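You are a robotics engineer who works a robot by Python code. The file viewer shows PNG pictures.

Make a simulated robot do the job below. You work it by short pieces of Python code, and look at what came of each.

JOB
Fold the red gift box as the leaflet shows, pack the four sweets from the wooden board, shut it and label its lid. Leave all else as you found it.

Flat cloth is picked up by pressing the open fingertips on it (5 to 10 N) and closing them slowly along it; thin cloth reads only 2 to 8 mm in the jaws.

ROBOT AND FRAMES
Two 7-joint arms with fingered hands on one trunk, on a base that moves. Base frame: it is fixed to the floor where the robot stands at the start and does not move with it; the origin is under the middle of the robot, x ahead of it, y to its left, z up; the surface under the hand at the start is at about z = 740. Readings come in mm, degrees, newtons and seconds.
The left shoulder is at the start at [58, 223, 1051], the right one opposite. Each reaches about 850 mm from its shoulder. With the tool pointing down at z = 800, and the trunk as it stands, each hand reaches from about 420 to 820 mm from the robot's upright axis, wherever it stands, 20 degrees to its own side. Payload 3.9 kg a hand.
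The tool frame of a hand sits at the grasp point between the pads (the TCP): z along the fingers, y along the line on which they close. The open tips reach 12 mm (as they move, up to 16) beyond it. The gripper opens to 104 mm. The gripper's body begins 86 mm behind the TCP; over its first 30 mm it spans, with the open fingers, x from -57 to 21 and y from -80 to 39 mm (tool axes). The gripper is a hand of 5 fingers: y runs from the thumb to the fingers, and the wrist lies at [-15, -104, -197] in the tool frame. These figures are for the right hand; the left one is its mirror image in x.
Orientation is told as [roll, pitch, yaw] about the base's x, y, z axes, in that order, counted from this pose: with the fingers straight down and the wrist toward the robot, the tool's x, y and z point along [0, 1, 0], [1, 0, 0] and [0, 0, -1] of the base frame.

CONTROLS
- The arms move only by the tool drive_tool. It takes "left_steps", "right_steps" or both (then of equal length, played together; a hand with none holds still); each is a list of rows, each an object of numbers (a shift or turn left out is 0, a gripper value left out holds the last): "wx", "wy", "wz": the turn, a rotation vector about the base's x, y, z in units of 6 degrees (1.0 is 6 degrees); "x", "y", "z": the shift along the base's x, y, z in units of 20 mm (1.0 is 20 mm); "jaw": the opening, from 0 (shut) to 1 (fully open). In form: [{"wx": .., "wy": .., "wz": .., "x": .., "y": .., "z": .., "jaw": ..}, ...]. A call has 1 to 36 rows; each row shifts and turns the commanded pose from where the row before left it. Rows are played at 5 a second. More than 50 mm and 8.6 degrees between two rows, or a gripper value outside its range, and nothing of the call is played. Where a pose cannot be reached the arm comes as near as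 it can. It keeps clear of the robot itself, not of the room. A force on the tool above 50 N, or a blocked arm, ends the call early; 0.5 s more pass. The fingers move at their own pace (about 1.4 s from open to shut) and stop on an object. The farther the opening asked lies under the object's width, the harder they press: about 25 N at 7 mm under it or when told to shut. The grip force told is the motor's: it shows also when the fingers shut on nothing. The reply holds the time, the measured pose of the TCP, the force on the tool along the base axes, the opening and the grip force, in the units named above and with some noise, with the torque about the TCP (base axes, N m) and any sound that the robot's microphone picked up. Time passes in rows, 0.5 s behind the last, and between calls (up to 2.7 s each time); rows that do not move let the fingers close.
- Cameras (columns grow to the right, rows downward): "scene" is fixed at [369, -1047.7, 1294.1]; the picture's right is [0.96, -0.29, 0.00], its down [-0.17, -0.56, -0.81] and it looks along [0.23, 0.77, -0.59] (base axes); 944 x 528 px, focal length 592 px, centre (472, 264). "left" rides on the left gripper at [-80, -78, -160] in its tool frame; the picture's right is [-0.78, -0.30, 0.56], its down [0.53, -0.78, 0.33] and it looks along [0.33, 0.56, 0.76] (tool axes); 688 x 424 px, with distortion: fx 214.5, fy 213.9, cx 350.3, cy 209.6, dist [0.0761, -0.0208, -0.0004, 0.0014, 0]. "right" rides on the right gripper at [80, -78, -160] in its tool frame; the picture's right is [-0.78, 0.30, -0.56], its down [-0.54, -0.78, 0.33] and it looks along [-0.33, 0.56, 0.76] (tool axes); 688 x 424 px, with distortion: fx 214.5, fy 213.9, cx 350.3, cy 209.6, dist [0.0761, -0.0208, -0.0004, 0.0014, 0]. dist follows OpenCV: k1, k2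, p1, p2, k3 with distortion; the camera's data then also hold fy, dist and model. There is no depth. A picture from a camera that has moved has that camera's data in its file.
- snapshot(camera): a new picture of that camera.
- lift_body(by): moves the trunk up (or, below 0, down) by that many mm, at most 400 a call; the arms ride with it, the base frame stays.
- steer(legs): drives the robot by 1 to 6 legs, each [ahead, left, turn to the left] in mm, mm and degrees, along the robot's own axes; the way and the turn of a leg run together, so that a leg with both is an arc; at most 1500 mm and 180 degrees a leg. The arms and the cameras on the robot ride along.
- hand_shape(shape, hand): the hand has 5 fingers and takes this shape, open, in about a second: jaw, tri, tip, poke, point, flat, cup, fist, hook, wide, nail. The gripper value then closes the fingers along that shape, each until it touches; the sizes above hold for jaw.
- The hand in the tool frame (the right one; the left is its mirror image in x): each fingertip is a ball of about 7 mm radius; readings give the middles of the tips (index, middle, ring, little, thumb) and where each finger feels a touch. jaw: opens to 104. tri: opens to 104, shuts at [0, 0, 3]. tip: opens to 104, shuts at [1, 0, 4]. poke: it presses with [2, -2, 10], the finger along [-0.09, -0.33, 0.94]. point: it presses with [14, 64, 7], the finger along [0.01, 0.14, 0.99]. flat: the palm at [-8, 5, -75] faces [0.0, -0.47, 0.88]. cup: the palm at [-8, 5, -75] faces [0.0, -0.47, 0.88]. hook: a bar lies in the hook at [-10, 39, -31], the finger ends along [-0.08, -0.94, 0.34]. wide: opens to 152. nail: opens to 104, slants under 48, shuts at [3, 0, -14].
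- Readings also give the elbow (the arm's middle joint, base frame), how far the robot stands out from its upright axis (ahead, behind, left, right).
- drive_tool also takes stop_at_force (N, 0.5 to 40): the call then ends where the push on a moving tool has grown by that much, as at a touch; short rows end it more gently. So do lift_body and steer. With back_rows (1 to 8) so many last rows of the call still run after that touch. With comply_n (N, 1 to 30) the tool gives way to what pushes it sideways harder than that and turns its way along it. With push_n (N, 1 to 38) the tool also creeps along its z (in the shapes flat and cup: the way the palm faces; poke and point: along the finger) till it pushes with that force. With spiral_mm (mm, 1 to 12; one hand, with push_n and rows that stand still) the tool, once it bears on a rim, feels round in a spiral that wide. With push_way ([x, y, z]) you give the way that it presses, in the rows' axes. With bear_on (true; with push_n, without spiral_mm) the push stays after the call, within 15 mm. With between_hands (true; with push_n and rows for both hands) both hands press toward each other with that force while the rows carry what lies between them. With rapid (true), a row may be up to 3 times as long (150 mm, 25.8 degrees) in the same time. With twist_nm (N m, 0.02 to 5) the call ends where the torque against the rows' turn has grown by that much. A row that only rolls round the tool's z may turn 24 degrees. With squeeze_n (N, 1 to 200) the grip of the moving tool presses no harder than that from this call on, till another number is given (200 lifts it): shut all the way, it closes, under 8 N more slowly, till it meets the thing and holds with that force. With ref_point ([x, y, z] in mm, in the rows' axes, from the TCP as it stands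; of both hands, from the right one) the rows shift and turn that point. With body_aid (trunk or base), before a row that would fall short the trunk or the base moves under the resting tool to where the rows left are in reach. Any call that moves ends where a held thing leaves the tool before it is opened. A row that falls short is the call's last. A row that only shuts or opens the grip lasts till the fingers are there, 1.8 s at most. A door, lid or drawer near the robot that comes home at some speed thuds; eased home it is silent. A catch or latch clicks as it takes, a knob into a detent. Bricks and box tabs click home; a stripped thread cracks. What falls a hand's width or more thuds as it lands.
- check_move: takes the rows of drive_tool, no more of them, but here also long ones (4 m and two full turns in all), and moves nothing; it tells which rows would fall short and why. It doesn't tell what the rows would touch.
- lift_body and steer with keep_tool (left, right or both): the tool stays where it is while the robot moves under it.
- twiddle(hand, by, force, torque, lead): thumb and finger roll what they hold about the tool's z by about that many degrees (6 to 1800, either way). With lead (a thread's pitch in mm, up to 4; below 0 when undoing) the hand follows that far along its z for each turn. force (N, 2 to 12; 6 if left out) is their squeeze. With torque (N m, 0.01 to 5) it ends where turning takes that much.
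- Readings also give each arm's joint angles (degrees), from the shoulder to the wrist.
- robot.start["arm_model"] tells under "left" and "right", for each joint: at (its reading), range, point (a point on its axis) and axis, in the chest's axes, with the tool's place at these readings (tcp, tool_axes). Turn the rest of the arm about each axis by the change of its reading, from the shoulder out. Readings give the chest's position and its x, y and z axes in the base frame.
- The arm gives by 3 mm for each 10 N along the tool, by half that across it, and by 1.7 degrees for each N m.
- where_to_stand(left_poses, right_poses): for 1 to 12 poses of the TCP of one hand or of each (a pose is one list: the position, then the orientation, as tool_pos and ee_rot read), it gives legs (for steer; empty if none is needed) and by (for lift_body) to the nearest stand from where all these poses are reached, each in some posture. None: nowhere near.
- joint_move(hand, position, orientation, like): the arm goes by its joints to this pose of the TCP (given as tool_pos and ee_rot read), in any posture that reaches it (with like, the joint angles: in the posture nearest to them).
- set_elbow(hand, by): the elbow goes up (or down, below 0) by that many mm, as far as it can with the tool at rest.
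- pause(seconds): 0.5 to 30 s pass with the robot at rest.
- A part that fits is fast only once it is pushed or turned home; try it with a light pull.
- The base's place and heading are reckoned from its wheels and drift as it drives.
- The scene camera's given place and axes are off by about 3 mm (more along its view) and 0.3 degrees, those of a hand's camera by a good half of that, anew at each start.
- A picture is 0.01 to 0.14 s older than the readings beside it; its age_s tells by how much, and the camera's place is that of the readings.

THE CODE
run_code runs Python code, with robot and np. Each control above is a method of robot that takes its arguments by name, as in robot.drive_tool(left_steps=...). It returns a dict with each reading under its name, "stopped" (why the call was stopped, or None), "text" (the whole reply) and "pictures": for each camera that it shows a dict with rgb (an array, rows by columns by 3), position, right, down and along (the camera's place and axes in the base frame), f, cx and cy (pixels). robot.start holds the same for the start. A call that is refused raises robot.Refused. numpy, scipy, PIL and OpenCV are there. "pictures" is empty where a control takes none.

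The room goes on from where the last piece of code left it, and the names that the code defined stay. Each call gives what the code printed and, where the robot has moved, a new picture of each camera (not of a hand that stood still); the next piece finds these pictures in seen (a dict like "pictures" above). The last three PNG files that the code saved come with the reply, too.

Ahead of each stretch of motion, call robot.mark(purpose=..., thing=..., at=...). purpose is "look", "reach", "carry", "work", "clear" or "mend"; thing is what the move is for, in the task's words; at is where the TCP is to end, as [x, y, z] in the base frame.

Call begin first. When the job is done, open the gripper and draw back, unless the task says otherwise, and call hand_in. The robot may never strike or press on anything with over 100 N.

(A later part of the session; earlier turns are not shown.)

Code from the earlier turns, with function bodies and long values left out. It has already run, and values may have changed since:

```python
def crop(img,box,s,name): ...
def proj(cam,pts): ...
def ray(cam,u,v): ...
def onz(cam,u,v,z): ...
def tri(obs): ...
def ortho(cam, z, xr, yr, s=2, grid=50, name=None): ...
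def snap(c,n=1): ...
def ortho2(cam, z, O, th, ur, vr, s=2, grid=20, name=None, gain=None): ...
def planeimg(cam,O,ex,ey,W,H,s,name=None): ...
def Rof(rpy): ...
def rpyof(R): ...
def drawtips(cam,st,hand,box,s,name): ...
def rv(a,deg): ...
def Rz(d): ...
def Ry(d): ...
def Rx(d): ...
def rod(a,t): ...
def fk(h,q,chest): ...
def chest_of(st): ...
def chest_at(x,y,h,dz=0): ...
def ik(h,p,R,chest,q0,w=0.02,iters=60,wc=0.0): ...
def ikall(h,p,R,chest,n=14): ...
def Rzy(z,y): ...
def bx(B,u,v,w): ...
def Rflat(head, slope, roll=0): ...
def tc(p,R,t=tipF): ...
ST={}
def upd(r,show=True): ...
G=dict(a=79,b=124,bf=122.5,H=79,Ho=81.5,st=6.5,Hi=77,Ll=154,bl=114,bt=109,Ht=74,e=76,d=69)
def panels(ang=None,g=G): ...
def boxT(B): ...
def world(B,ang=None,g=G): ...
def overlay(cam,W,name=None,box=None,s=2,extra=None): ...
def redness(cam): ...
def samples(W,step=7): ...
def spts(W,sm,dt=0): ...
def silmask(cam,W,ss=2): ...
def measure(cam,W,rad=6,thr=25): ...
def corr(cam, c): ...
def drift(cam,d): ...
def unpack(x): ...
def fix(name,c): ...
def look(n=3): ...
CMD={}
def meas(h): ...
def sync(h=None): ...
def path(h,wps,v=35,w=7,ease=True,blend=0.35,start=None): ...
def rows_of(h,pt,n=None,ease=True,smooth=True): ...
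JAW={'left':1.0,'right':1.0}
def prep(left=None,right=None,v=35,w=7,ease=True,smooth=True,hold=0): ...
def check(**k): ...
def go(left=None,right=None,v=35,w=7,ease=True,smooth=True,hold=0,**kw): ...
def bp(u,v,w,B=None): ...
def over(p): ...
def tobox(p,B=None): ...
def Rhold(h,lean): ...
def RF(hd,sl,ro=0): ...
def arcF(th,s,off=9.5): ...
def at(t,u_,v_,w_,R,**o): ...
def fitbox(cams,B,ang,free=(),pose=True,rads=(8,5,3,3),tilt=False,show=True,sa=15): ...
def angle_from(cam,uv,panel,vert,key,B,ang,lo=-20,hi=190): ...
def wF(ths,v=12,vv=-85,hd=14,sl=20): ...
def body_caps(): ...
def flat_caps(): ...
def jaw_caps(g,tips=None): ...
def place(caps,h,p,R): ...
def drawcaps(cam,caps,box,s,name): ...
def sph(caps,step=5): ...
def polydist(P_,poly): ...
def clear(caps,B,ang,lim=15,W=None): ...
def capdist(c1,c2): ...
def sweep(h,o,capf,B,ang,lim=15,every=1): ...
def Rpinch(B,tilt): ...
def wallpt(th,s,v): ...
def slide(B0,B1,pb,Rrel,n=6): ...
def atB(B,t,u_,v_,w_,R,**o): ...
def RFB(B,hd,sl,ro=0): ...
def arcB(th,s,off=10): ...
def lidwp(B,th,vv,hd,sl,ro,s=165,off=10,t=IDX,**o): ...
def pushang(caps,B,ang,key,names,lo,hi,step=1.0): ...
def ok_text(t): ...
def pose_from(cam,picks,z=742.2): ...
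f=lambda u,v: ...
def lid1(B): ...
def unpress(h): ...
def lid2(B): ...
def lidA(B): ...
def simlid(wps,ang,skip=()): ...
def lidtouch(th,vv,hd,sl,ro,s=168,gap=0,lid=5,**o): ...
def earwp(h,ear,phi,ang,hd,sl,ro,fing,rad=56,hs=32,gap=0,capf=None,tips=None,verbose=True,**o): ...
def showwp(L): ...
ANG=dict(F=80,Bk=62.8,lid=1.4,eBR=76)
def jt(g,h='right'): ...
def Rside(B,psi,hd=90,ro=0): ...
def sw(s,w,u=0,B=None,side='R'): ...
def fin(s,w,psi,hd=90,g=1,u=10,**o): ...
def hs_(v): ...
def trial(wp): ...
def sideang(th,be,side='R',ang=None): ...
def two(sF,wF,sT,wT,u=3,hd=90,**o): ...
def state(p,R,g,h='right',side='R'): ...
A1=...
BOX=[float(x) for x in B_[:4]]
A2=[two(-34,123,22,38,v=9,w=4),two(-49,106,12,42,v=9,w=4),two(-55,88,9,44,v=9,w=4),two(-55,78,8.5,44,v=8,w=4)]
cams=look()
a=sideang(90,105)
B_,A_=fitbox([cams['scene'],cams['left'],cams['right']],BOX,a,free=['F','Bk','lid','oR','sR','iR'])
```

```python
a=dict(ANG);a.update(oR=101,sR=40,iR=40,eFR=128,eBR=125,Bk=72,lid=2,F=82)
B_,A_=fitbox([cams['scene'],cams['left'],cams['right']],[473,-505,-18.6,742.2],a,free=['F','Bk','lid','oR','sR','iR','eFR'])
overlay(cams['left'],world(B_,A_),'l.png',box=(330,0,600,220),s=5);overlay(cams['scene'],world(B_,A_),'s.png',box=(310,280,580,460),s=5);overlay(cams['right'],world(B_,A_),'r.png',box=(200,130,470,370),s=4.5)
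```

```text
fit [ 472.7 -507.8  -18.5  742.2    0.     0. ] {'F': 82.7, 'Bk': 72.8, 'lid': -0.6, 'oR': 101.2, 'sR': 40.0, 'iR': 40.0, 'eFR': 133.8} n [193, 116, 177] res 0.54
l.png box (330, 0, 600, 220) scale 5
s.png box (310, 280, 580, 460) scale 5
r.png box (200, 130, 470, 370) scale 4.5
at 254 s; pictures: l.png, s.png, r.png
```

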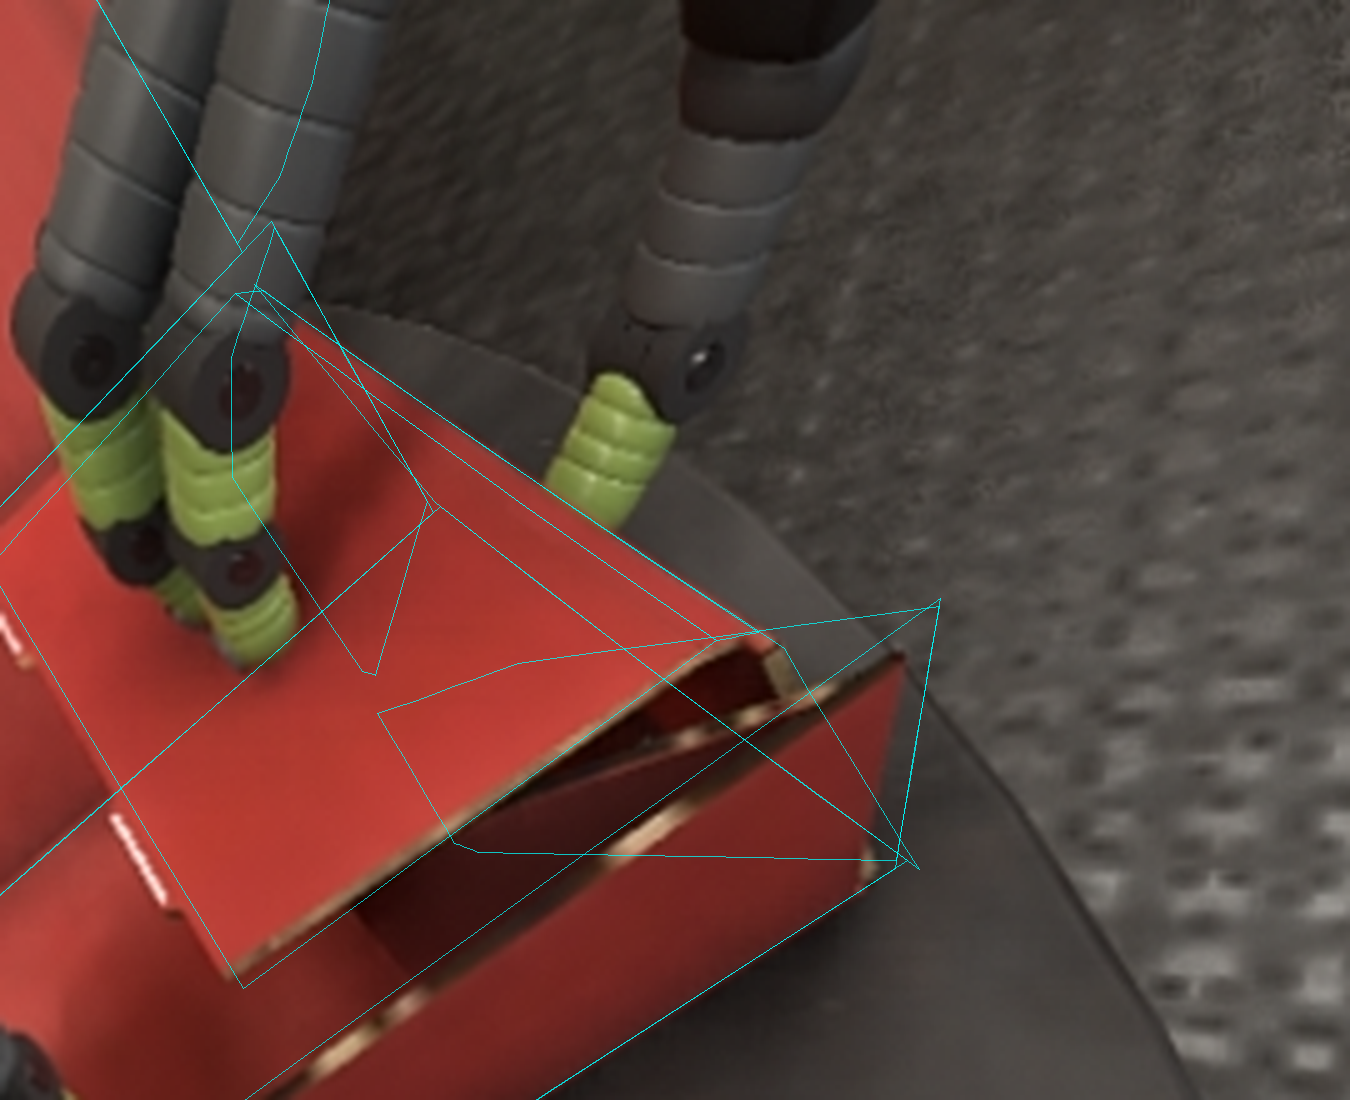

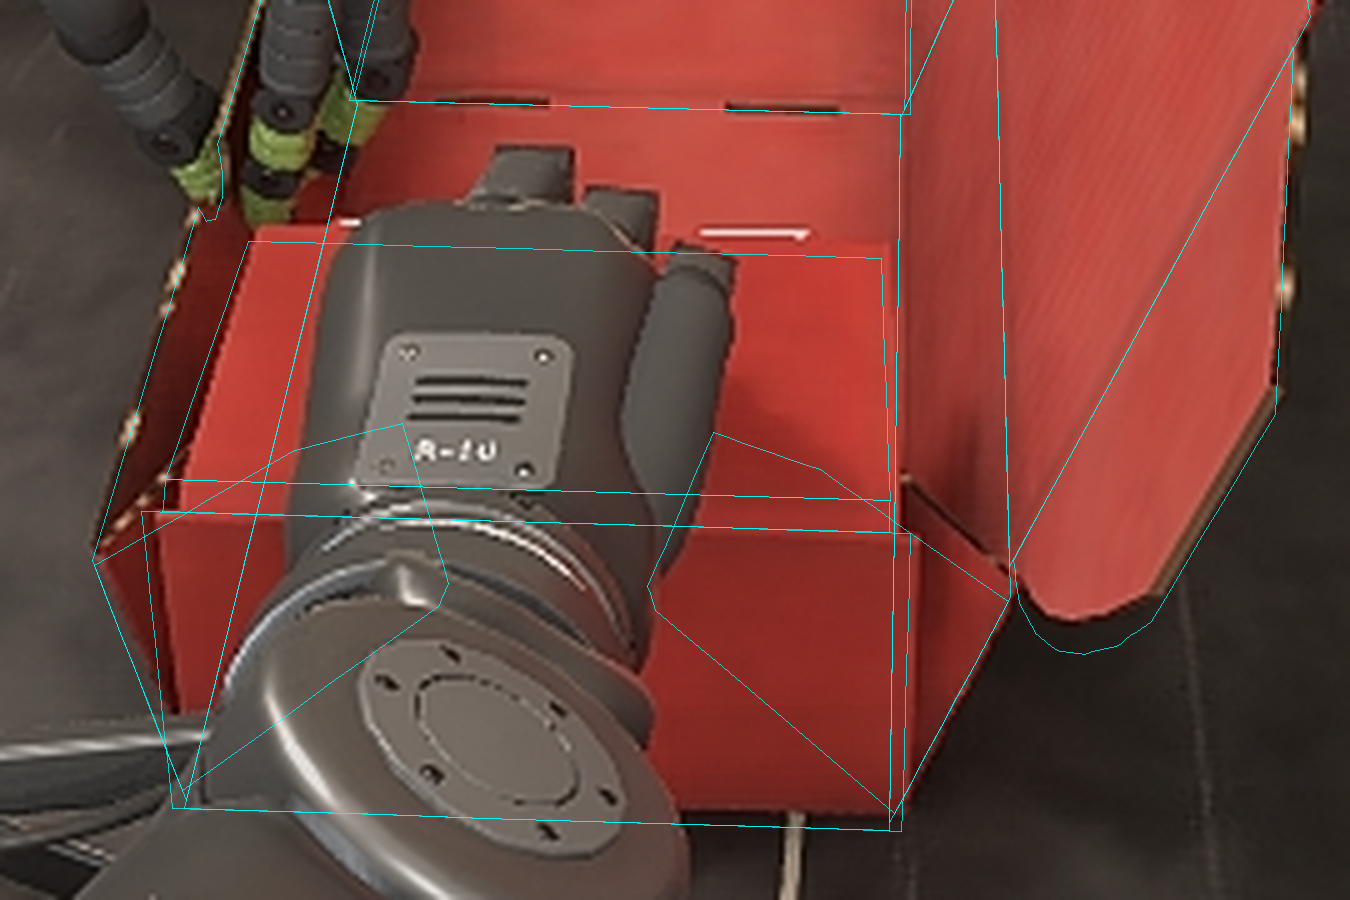

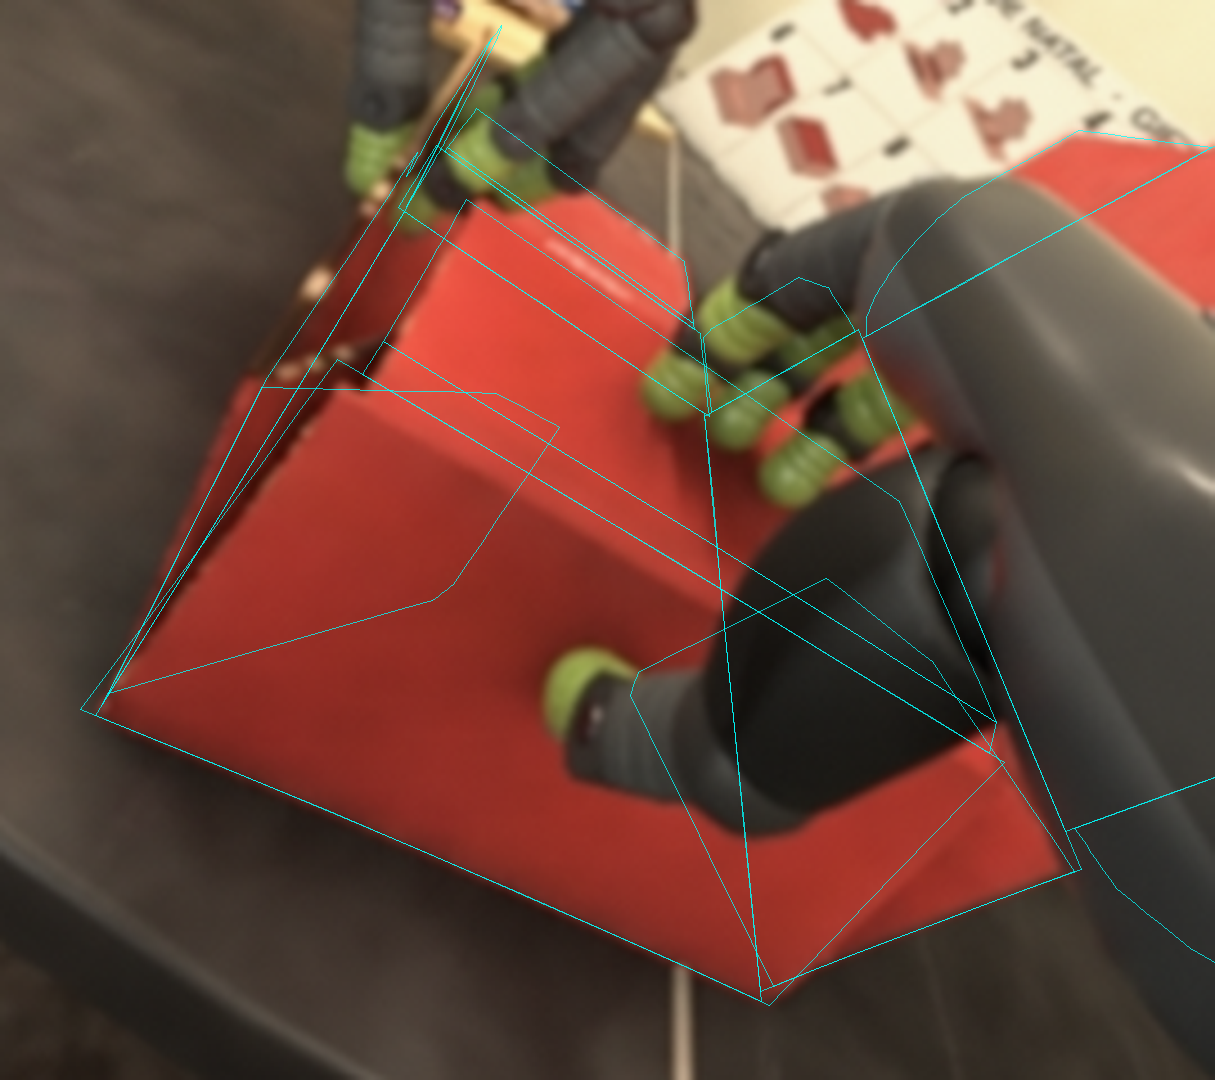

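```python
CMD['right']=(A2[-1][0],A2[-1][1])
A3=[two(-48,91,11,48,v=8,w=4),two(-38,104,12,48,v=8,w=5),two(-30,122,12,48,v=8,w=5)]
print(trial(A3))
robot.mark(purpose='mend',thing='right ears of the red gift box',at=[float(x) for x in A3[-1][0]])
r=go(right=A3)
cams=look()
a=dict(ANG);a.update(oR=88,sR=25,iR=25,eFR=90,eBR=98,Bk=68,lid=1,F=82)
B_,A_=fitbox([cams['scene'],cams['left'],cams['right']],[474,-504,-18.6,742.2],a,free=['F','Bk','lid','oR','sR','iR'])
crop(cams['left']['rgb'],(330,0,600,220),5,'l.png');overlay(cams['left'],world(B_,A_),'l2.png',box=(330,0,600,220),s=5);overlay(cams['scene'],world(B_,A_),'s.png')
```

```text
every row is in reach
t 254.9 stopped: stopped in row 1 (right hand): the held thing left the tool; the commanded pose is now the measured one
  left [401.5, -459.6, 799.7] [-0.4, -2.7, -23.3] F [-3.1, 2.2, 8.1] M [-0.07, -0.06, 0.08] gap 0.0 25.3 q [106, 37, -110, 133, 41, -67, 88]
  right [435.3, -595.7, 816.8] [-0.5, -31.2, 71.7] F [0.8, -1.0, 6.8] M [0.18, -0.14, -0.06] gap 56.9 0.0 q [111, 56, -128, 116, 18, 13, 59]
  > left_touch: [[-6.0, -0.2, 5.5], [9.8, -1.0, 3.4], [26.0, -3.1, 0.8], -, [-0.6, -3.9, 1.6]]
  > right_touch: [-, [-8.7, 34.4, 12.9], -, -, -]
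  > right joints allow a turn about the tool's z of: [160.0, -270.0]
  > stopped in row 1 (right hand): the held thing left the tool; the commanded pose is now the measured one
   right rows 8 off [  6.7  16.9 -13.1] 30.4
fit [ 474.1 -507.1  -18.5  742.2    0.     0. ] {'F': 83.0, 'Bk': 73.5, 'lid': 0.0, 'oR': 86.2, 'sR': 24.4, 'iR': 25.1} n [210, 88, 165] res 0.63
l2.png box (330, 0, 600, 220) scale 5
s.png box (305, 93, 623, 470) scale 2.918
at 255 s; pictures: scene, l.png, l2.png, s.png
```

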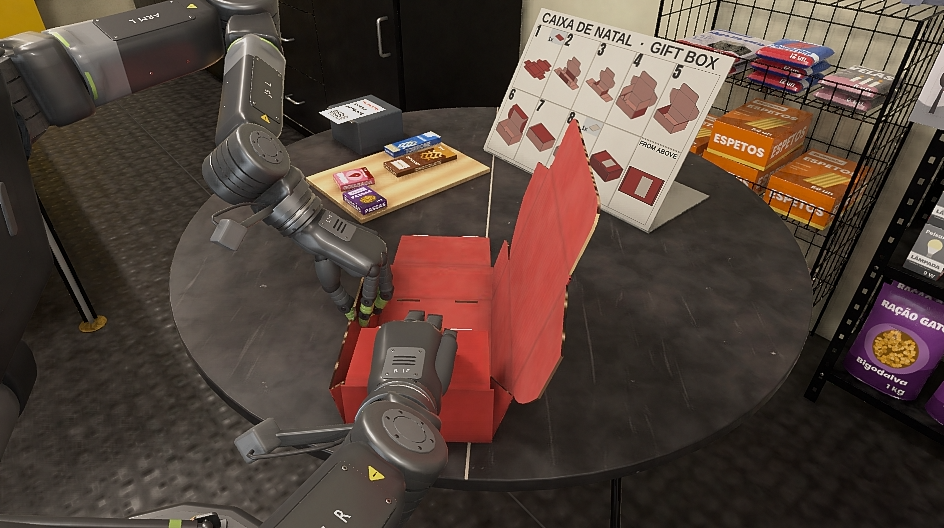

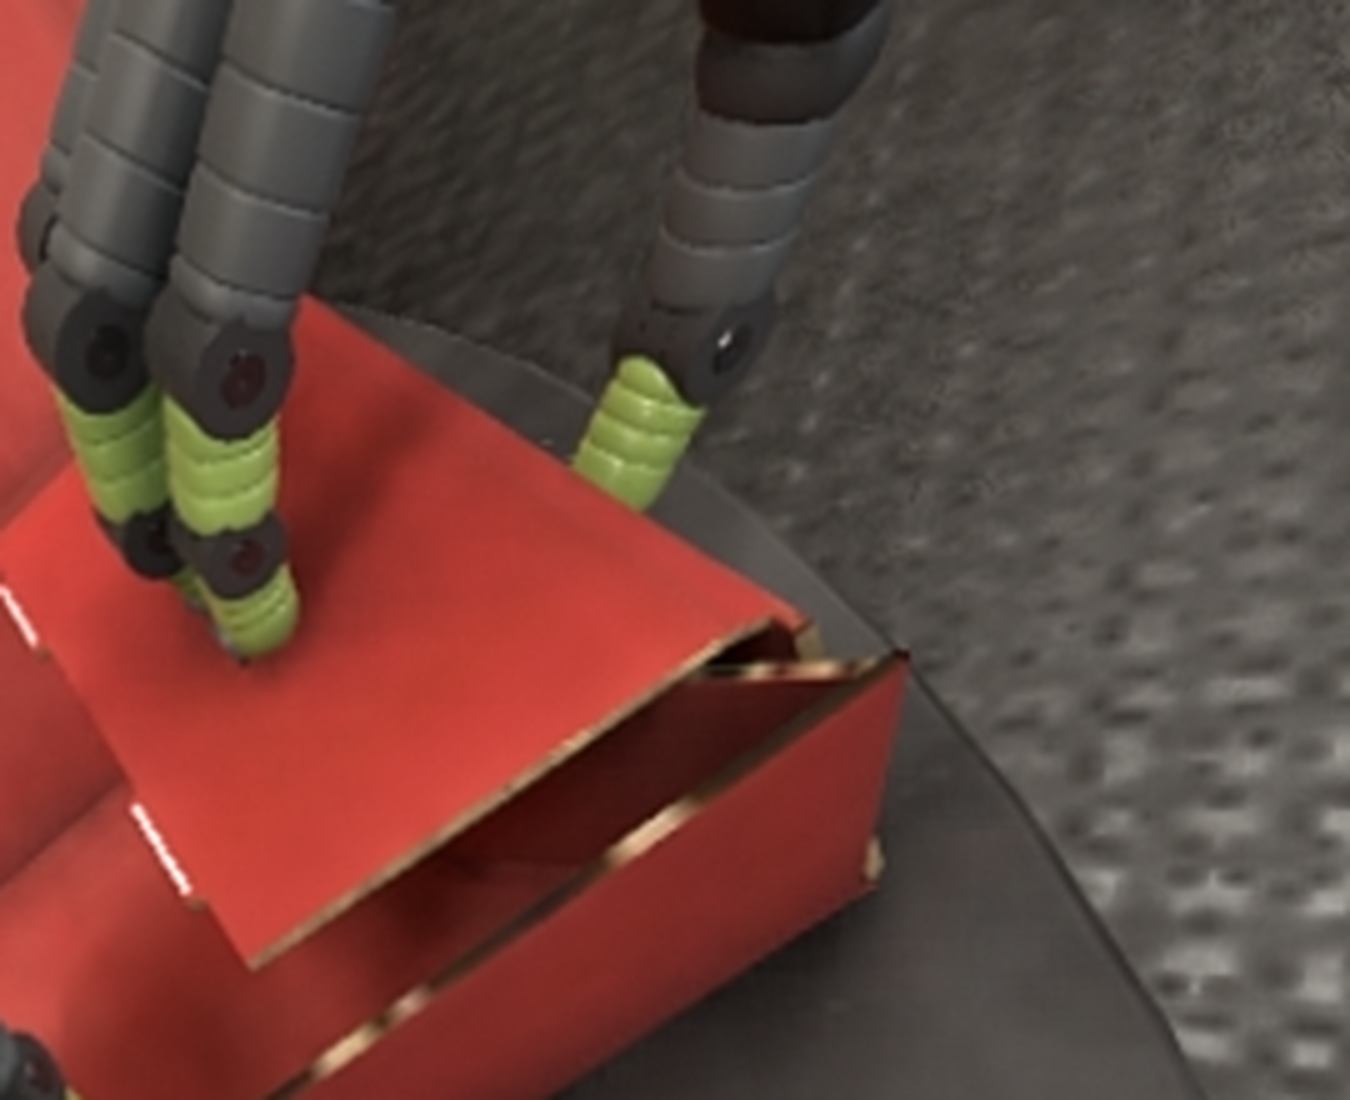

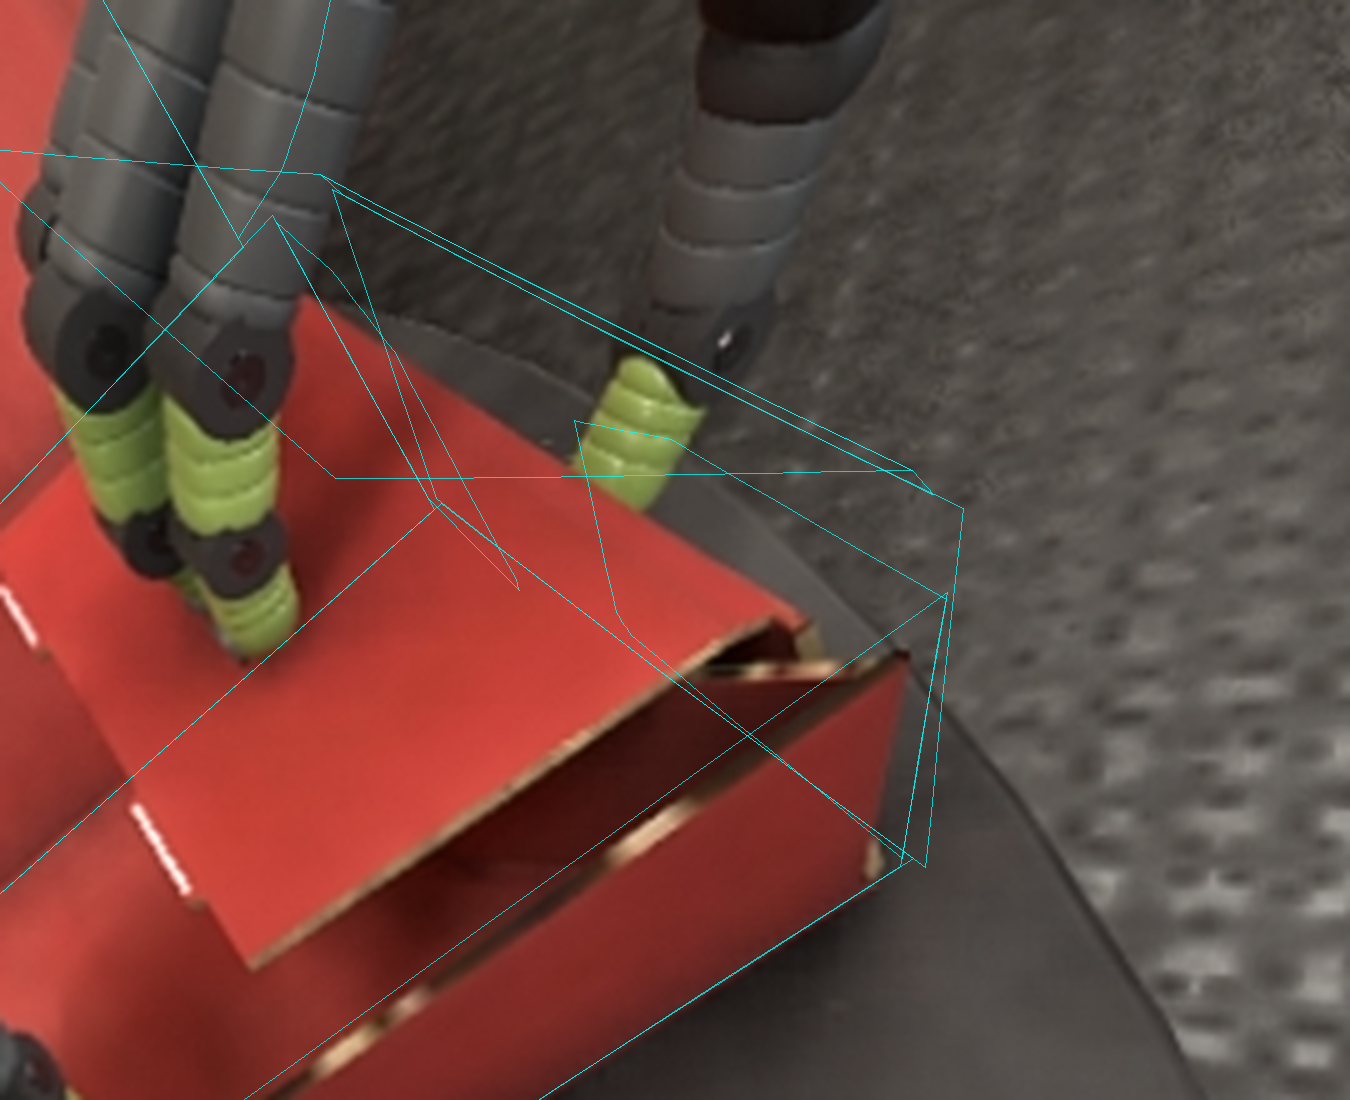

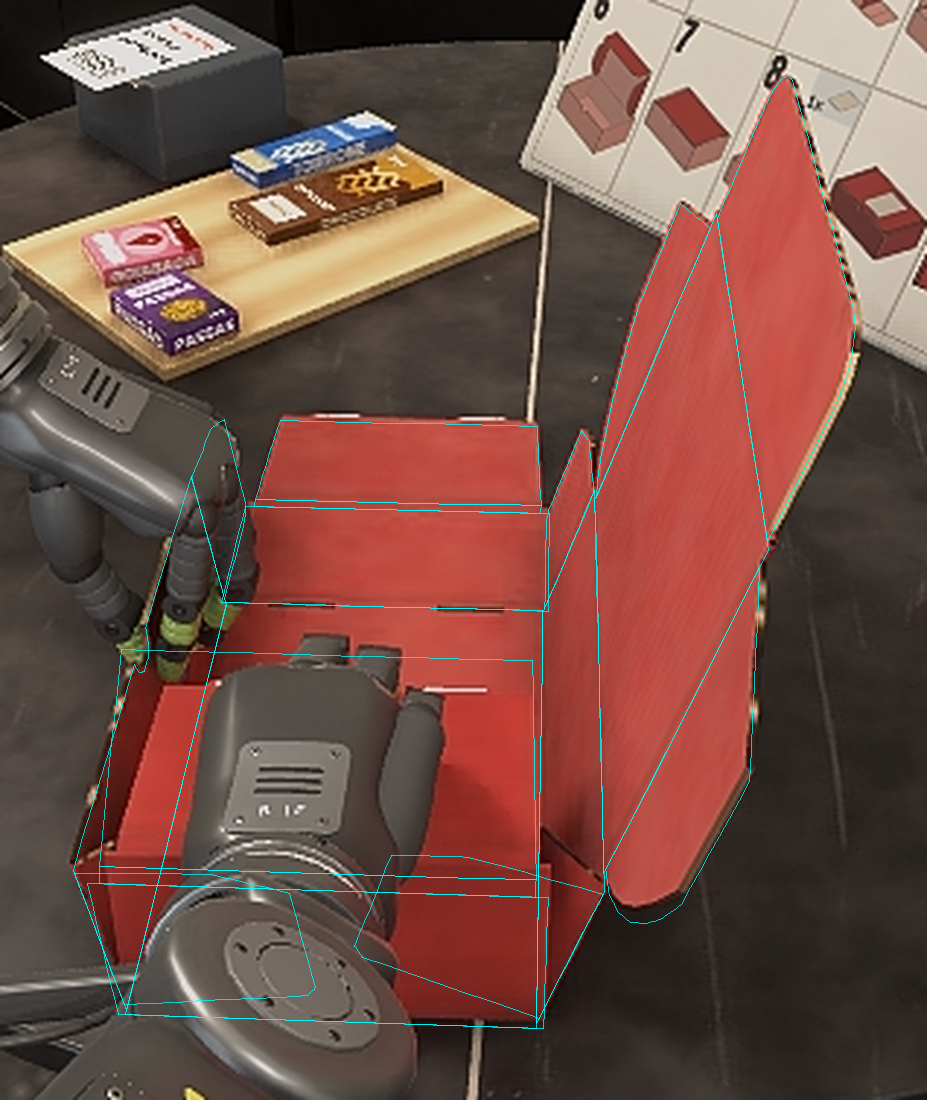

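```python
JAW['right']=0.55;sync('right')
A3=[two(-48,94,9,50,v=8,w=4),two(-39,106,9,50,v=8,w=5),two(-32,122,9,50,v=8,w=5)]
r=go(right=A3)
cams=look()
a=dict(ANG);a.update(oR=88,sR=25,iR=25,eFR=90,eBR=98,Bk=70,lid=1,F=82)
B_,A_=fitbox([cams['scene'],cams['left'],cams['right']],[475,-501,-18.6,742.2],a,free=['F','Bk','lid','oR','sR','iR'])
crop(cams['left']['rgb'],(330,0,600,220),5,'l.png');overlay(cams['left'],world(B_,A_),'l2.png',box=(330,0,600,220),s=5);overlay(cams['scene'],world(B_,A_),'s.png')
```

```text
t 257.1 stopped: None
  left [404.6, -460.6, 800.3] [-0.4, -2.7, -23.3] F [-0.6, 1.1, 8.1] M [-0.05, -0.04, 0.08] gap 0.0 24.8 q [106, 37, -110, 132, 41, -66, 87]
  right [428.5, -611.4, 828.8] [0.1, -61.1, 71.4] F [-0.5, -0.2, 0.1] M [0.01, -0.01, 0.04] gap 67.4 0.1 q [74, 64, -100, 107, 34, 41, 30]
  > left_touch: [[-6.1, 0.8, 4.7], [10.1, -1.1, 4.2], [26.8, -2.8, 0.6], -, [-0.8, -3.9, 2.2]]
  > right_touch: [-, [-9.4, 41.8, 11.8], -, -, -]
  > right joints allow a turn about the tool's z of: [40.0, -240.0]
   right rows 8 off [-0.9 -1.2 -2.1] 0.5
fit [ 474.9 -504.1  -18.4  742.2    0.     0. ] {'F': 83.2, 'Bk': 69.4, 'lid': 2.0, 'oR': 87.4, 'sR': 30.2, 'iR': 22.5} n [230, 191, 189] res 0.67
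l2.png box (330, 0, 600, 220) scale 5
s.png box (305, 96, 636, 468) scale 2.957
at 257 s; pictures: scene, right, l.png, l2.png, s.png
```

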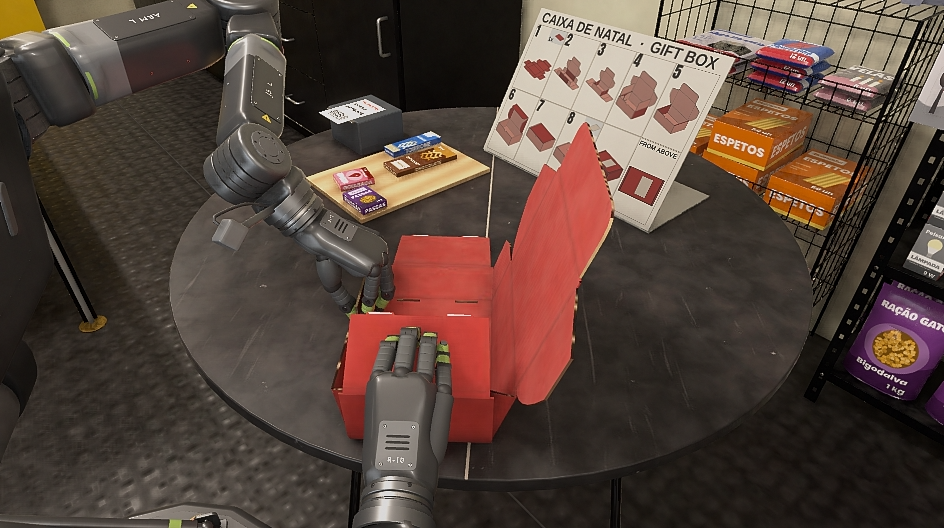

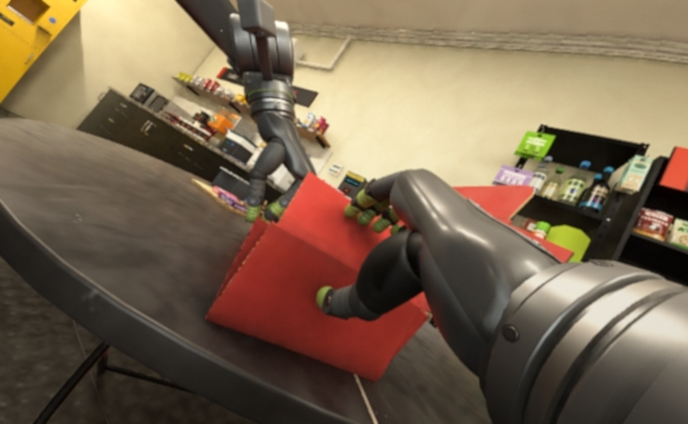

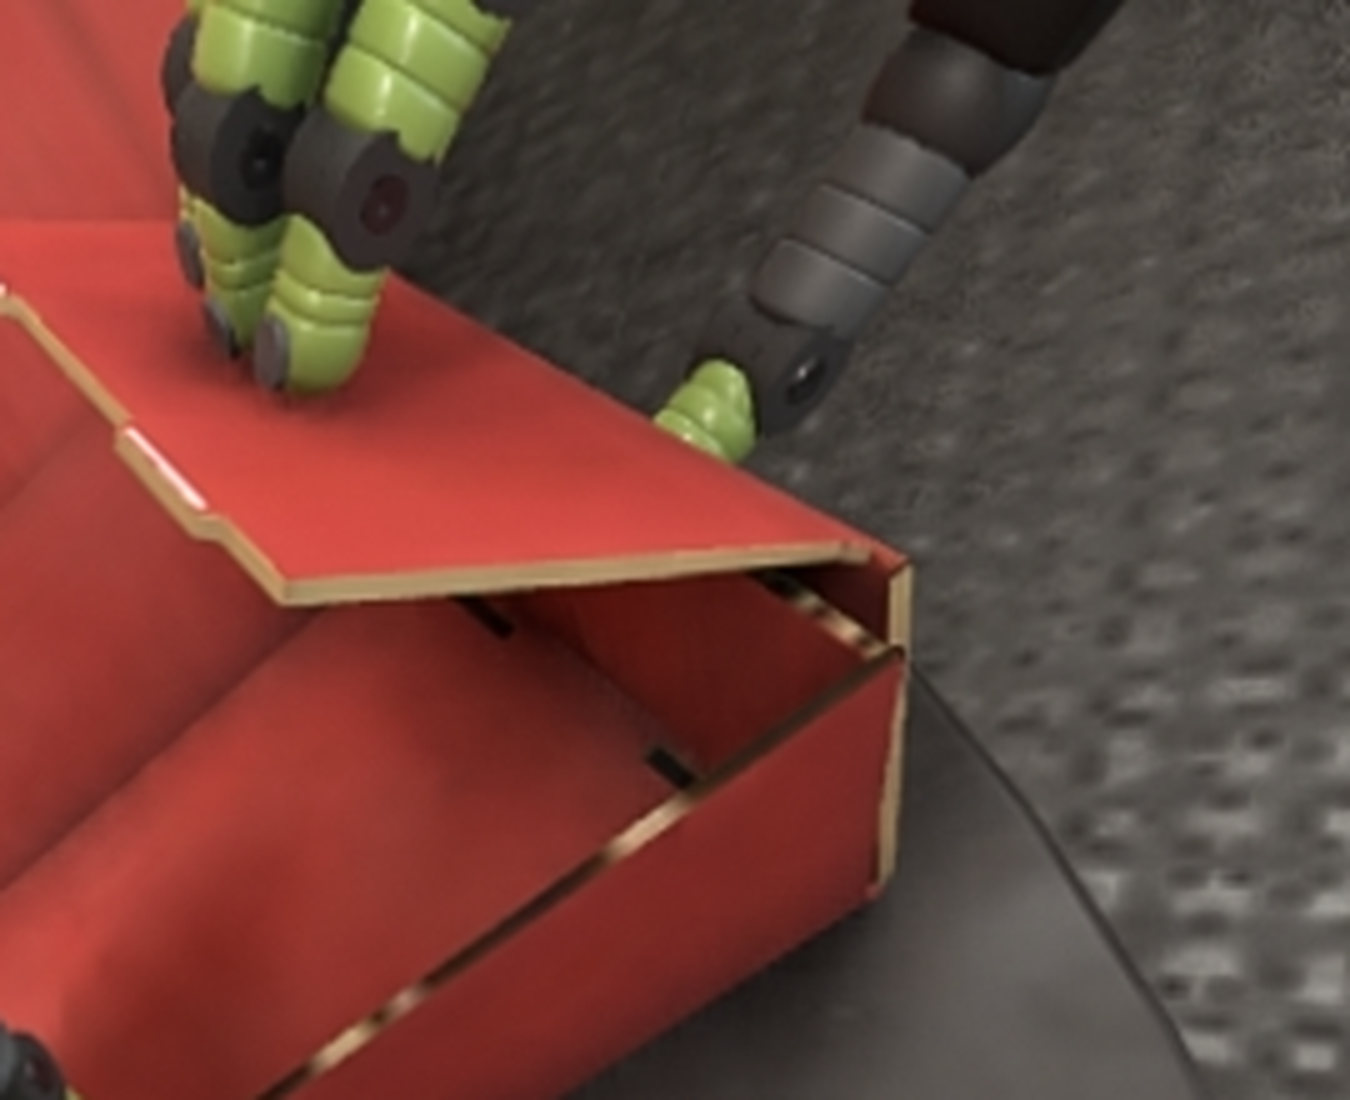

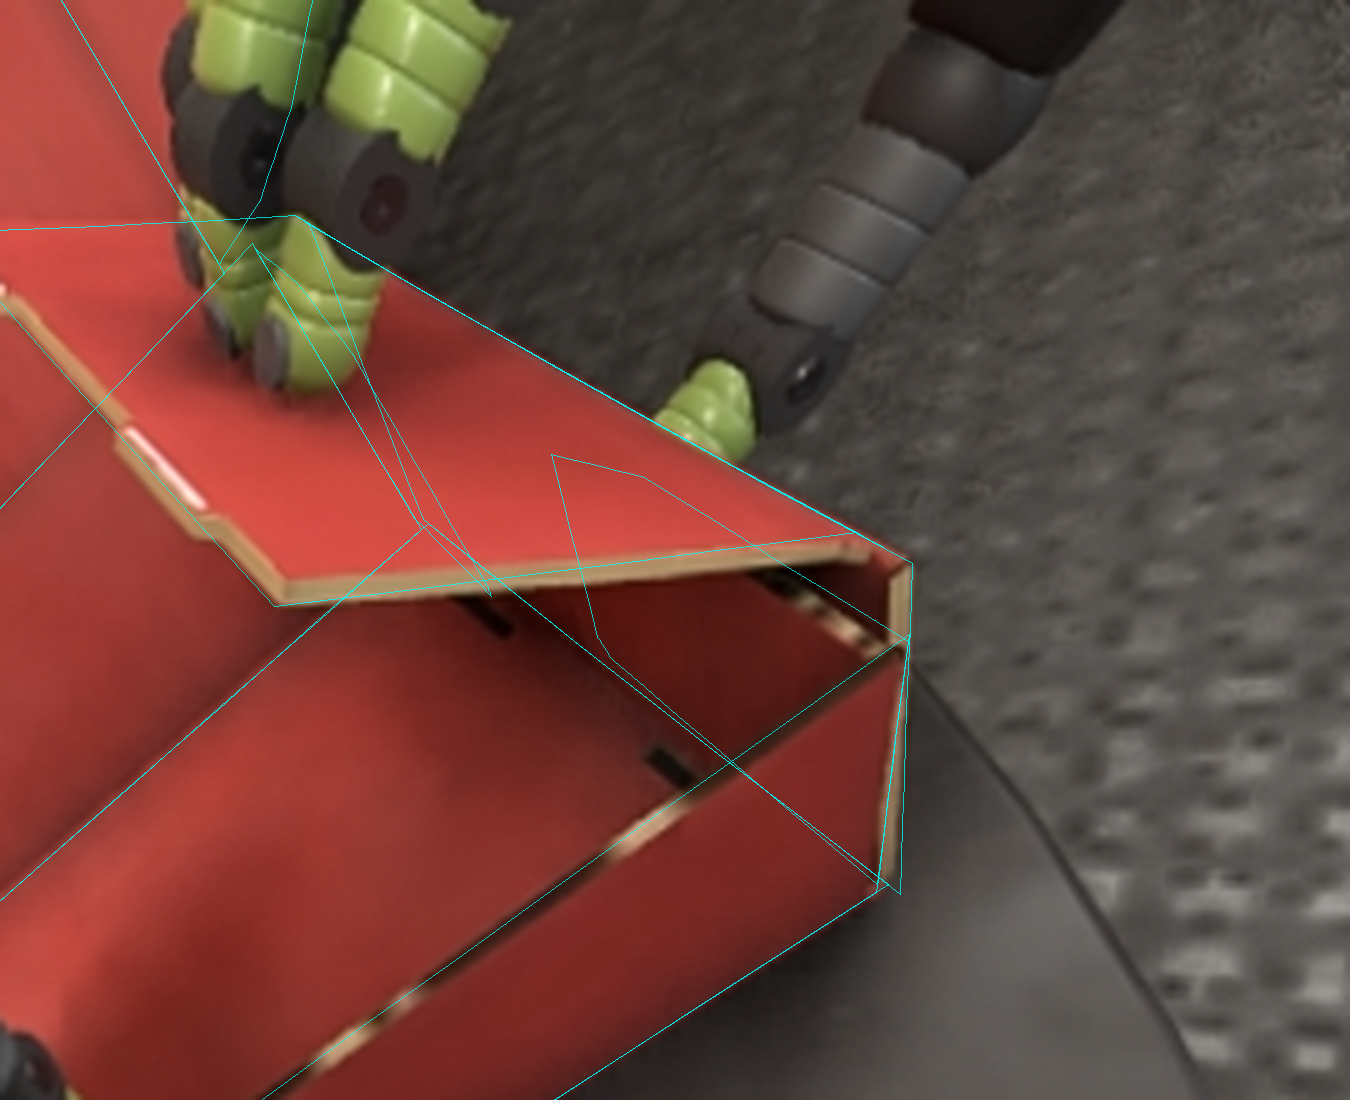

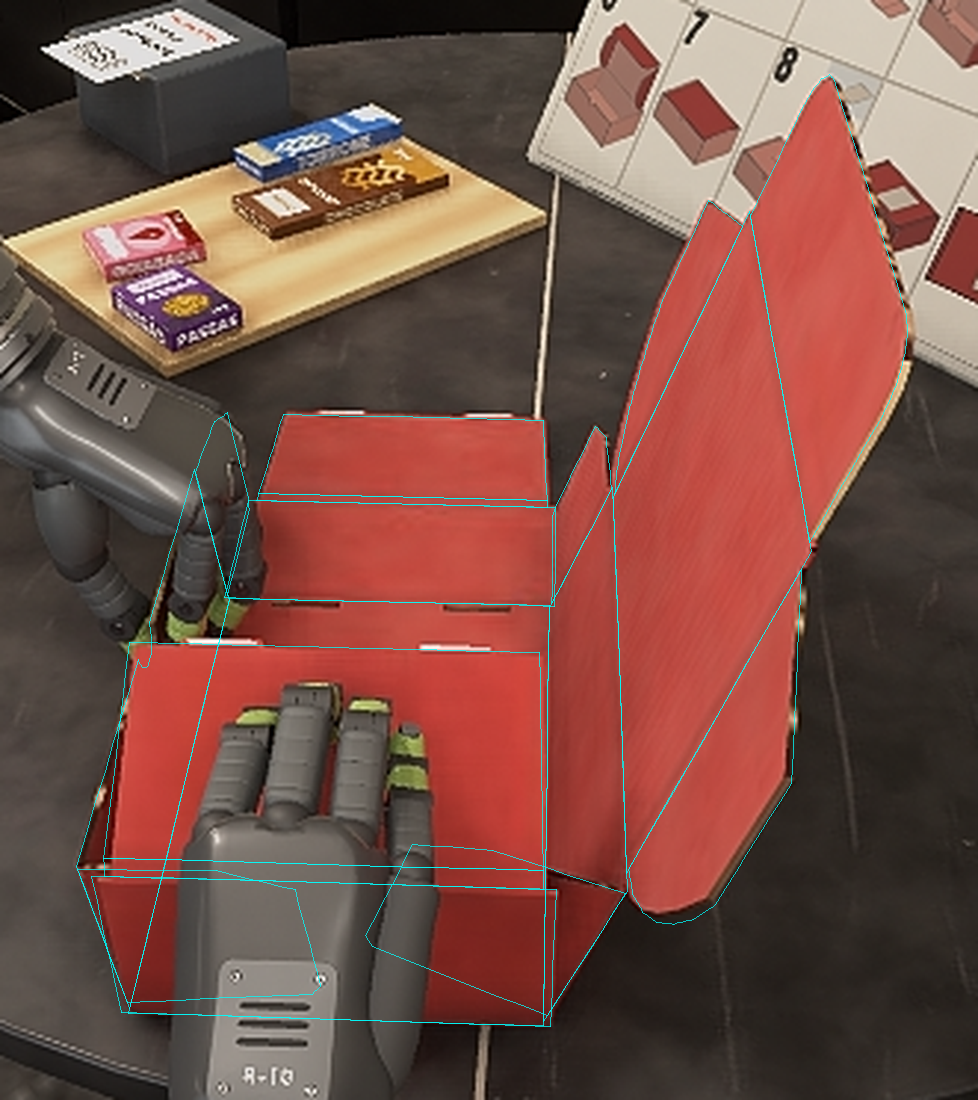

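```python
BOX=[float(x) for x in B_[:4]];ANG.update(F=83.2,Bk=69.4,lid=2,eFR=90,eBR=95,oR=87.4,sR=45,iR=8)
d=Rz(BOX[2])@np.array([6.5,0,0])/20
robot.mark(purpose='work',thing='front wall of the red gift box',at=[float(x) for x in meas('left')[0]+d*20])
rows=[{'x':float(d[0]/3),'y':float(d[1]/3)}]*3+[{'x':0}]
r=upd(robot.drive_tool(left_steps=rows,push_n=10,push_way=[0,0,-1],bear_on=True));sync('left')
cams=look()
a=dict(ANG);a['F']=88
B_,A_=fitbox([cams['scene'],cams['left'],cams['right']],BOX,a,free=['F','Bk','lid','oR','sR','iR'])
overlay(cams['left'],world(B_,A_),'l2.png',box=(330,0,600,220),s=5);crop(cams['right']['rgb'],(180,140,470,400),4,'r.png');crop(cams['scene']['rgb'],(310,280,580,460),5,'s.png')
```

```text
t 258.4 stopped: None
  left [409.5, -462.9, 799.6] [-0.5, -2.6, -23.3] F [-1.2, 3.4, 10.2] M [0.02, 0.04, 0.02] gap 0.0 25.4 q [106, 36, -110, 131, 42, -66, 86]
  right [428.3, -611.1, 828.7] [0.2, -61.1, 71.4] F [0.2, -0.8, 1.0] M [0.0, -0.02, -0.04] gap 67.4 0.1 q [74, 64, -100, 107, 34, 40, 30]
  > left_touch: [[-6.0, 0.1, 4.6], [10.1, -0.8, 3.6], [26.8, -3.0, -0.2], [42.1, -4.2, -12.7], [0.4, -3.0, 2.4]]
  > right_touch: [-, [-10.1, 41.7, 13.7], -, -, -]
  > left joints allow a turn about the tool's z of: [40.0, -100.0]
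fit [ 476.1 -504.4  -18.4  742.2    0.     0. ] {'F': 87.6, 'Bk': 70.5, 'lid': 1.0, 'oR': 87.8, 'sR': 30.0, 'iR': 23.1} n [229, 197, 232] res 0.47
l2.png box (330, 0, 600, 220) scale 5
at 258 s; pictures: scene, left, l2.png, r.png, s.png
```

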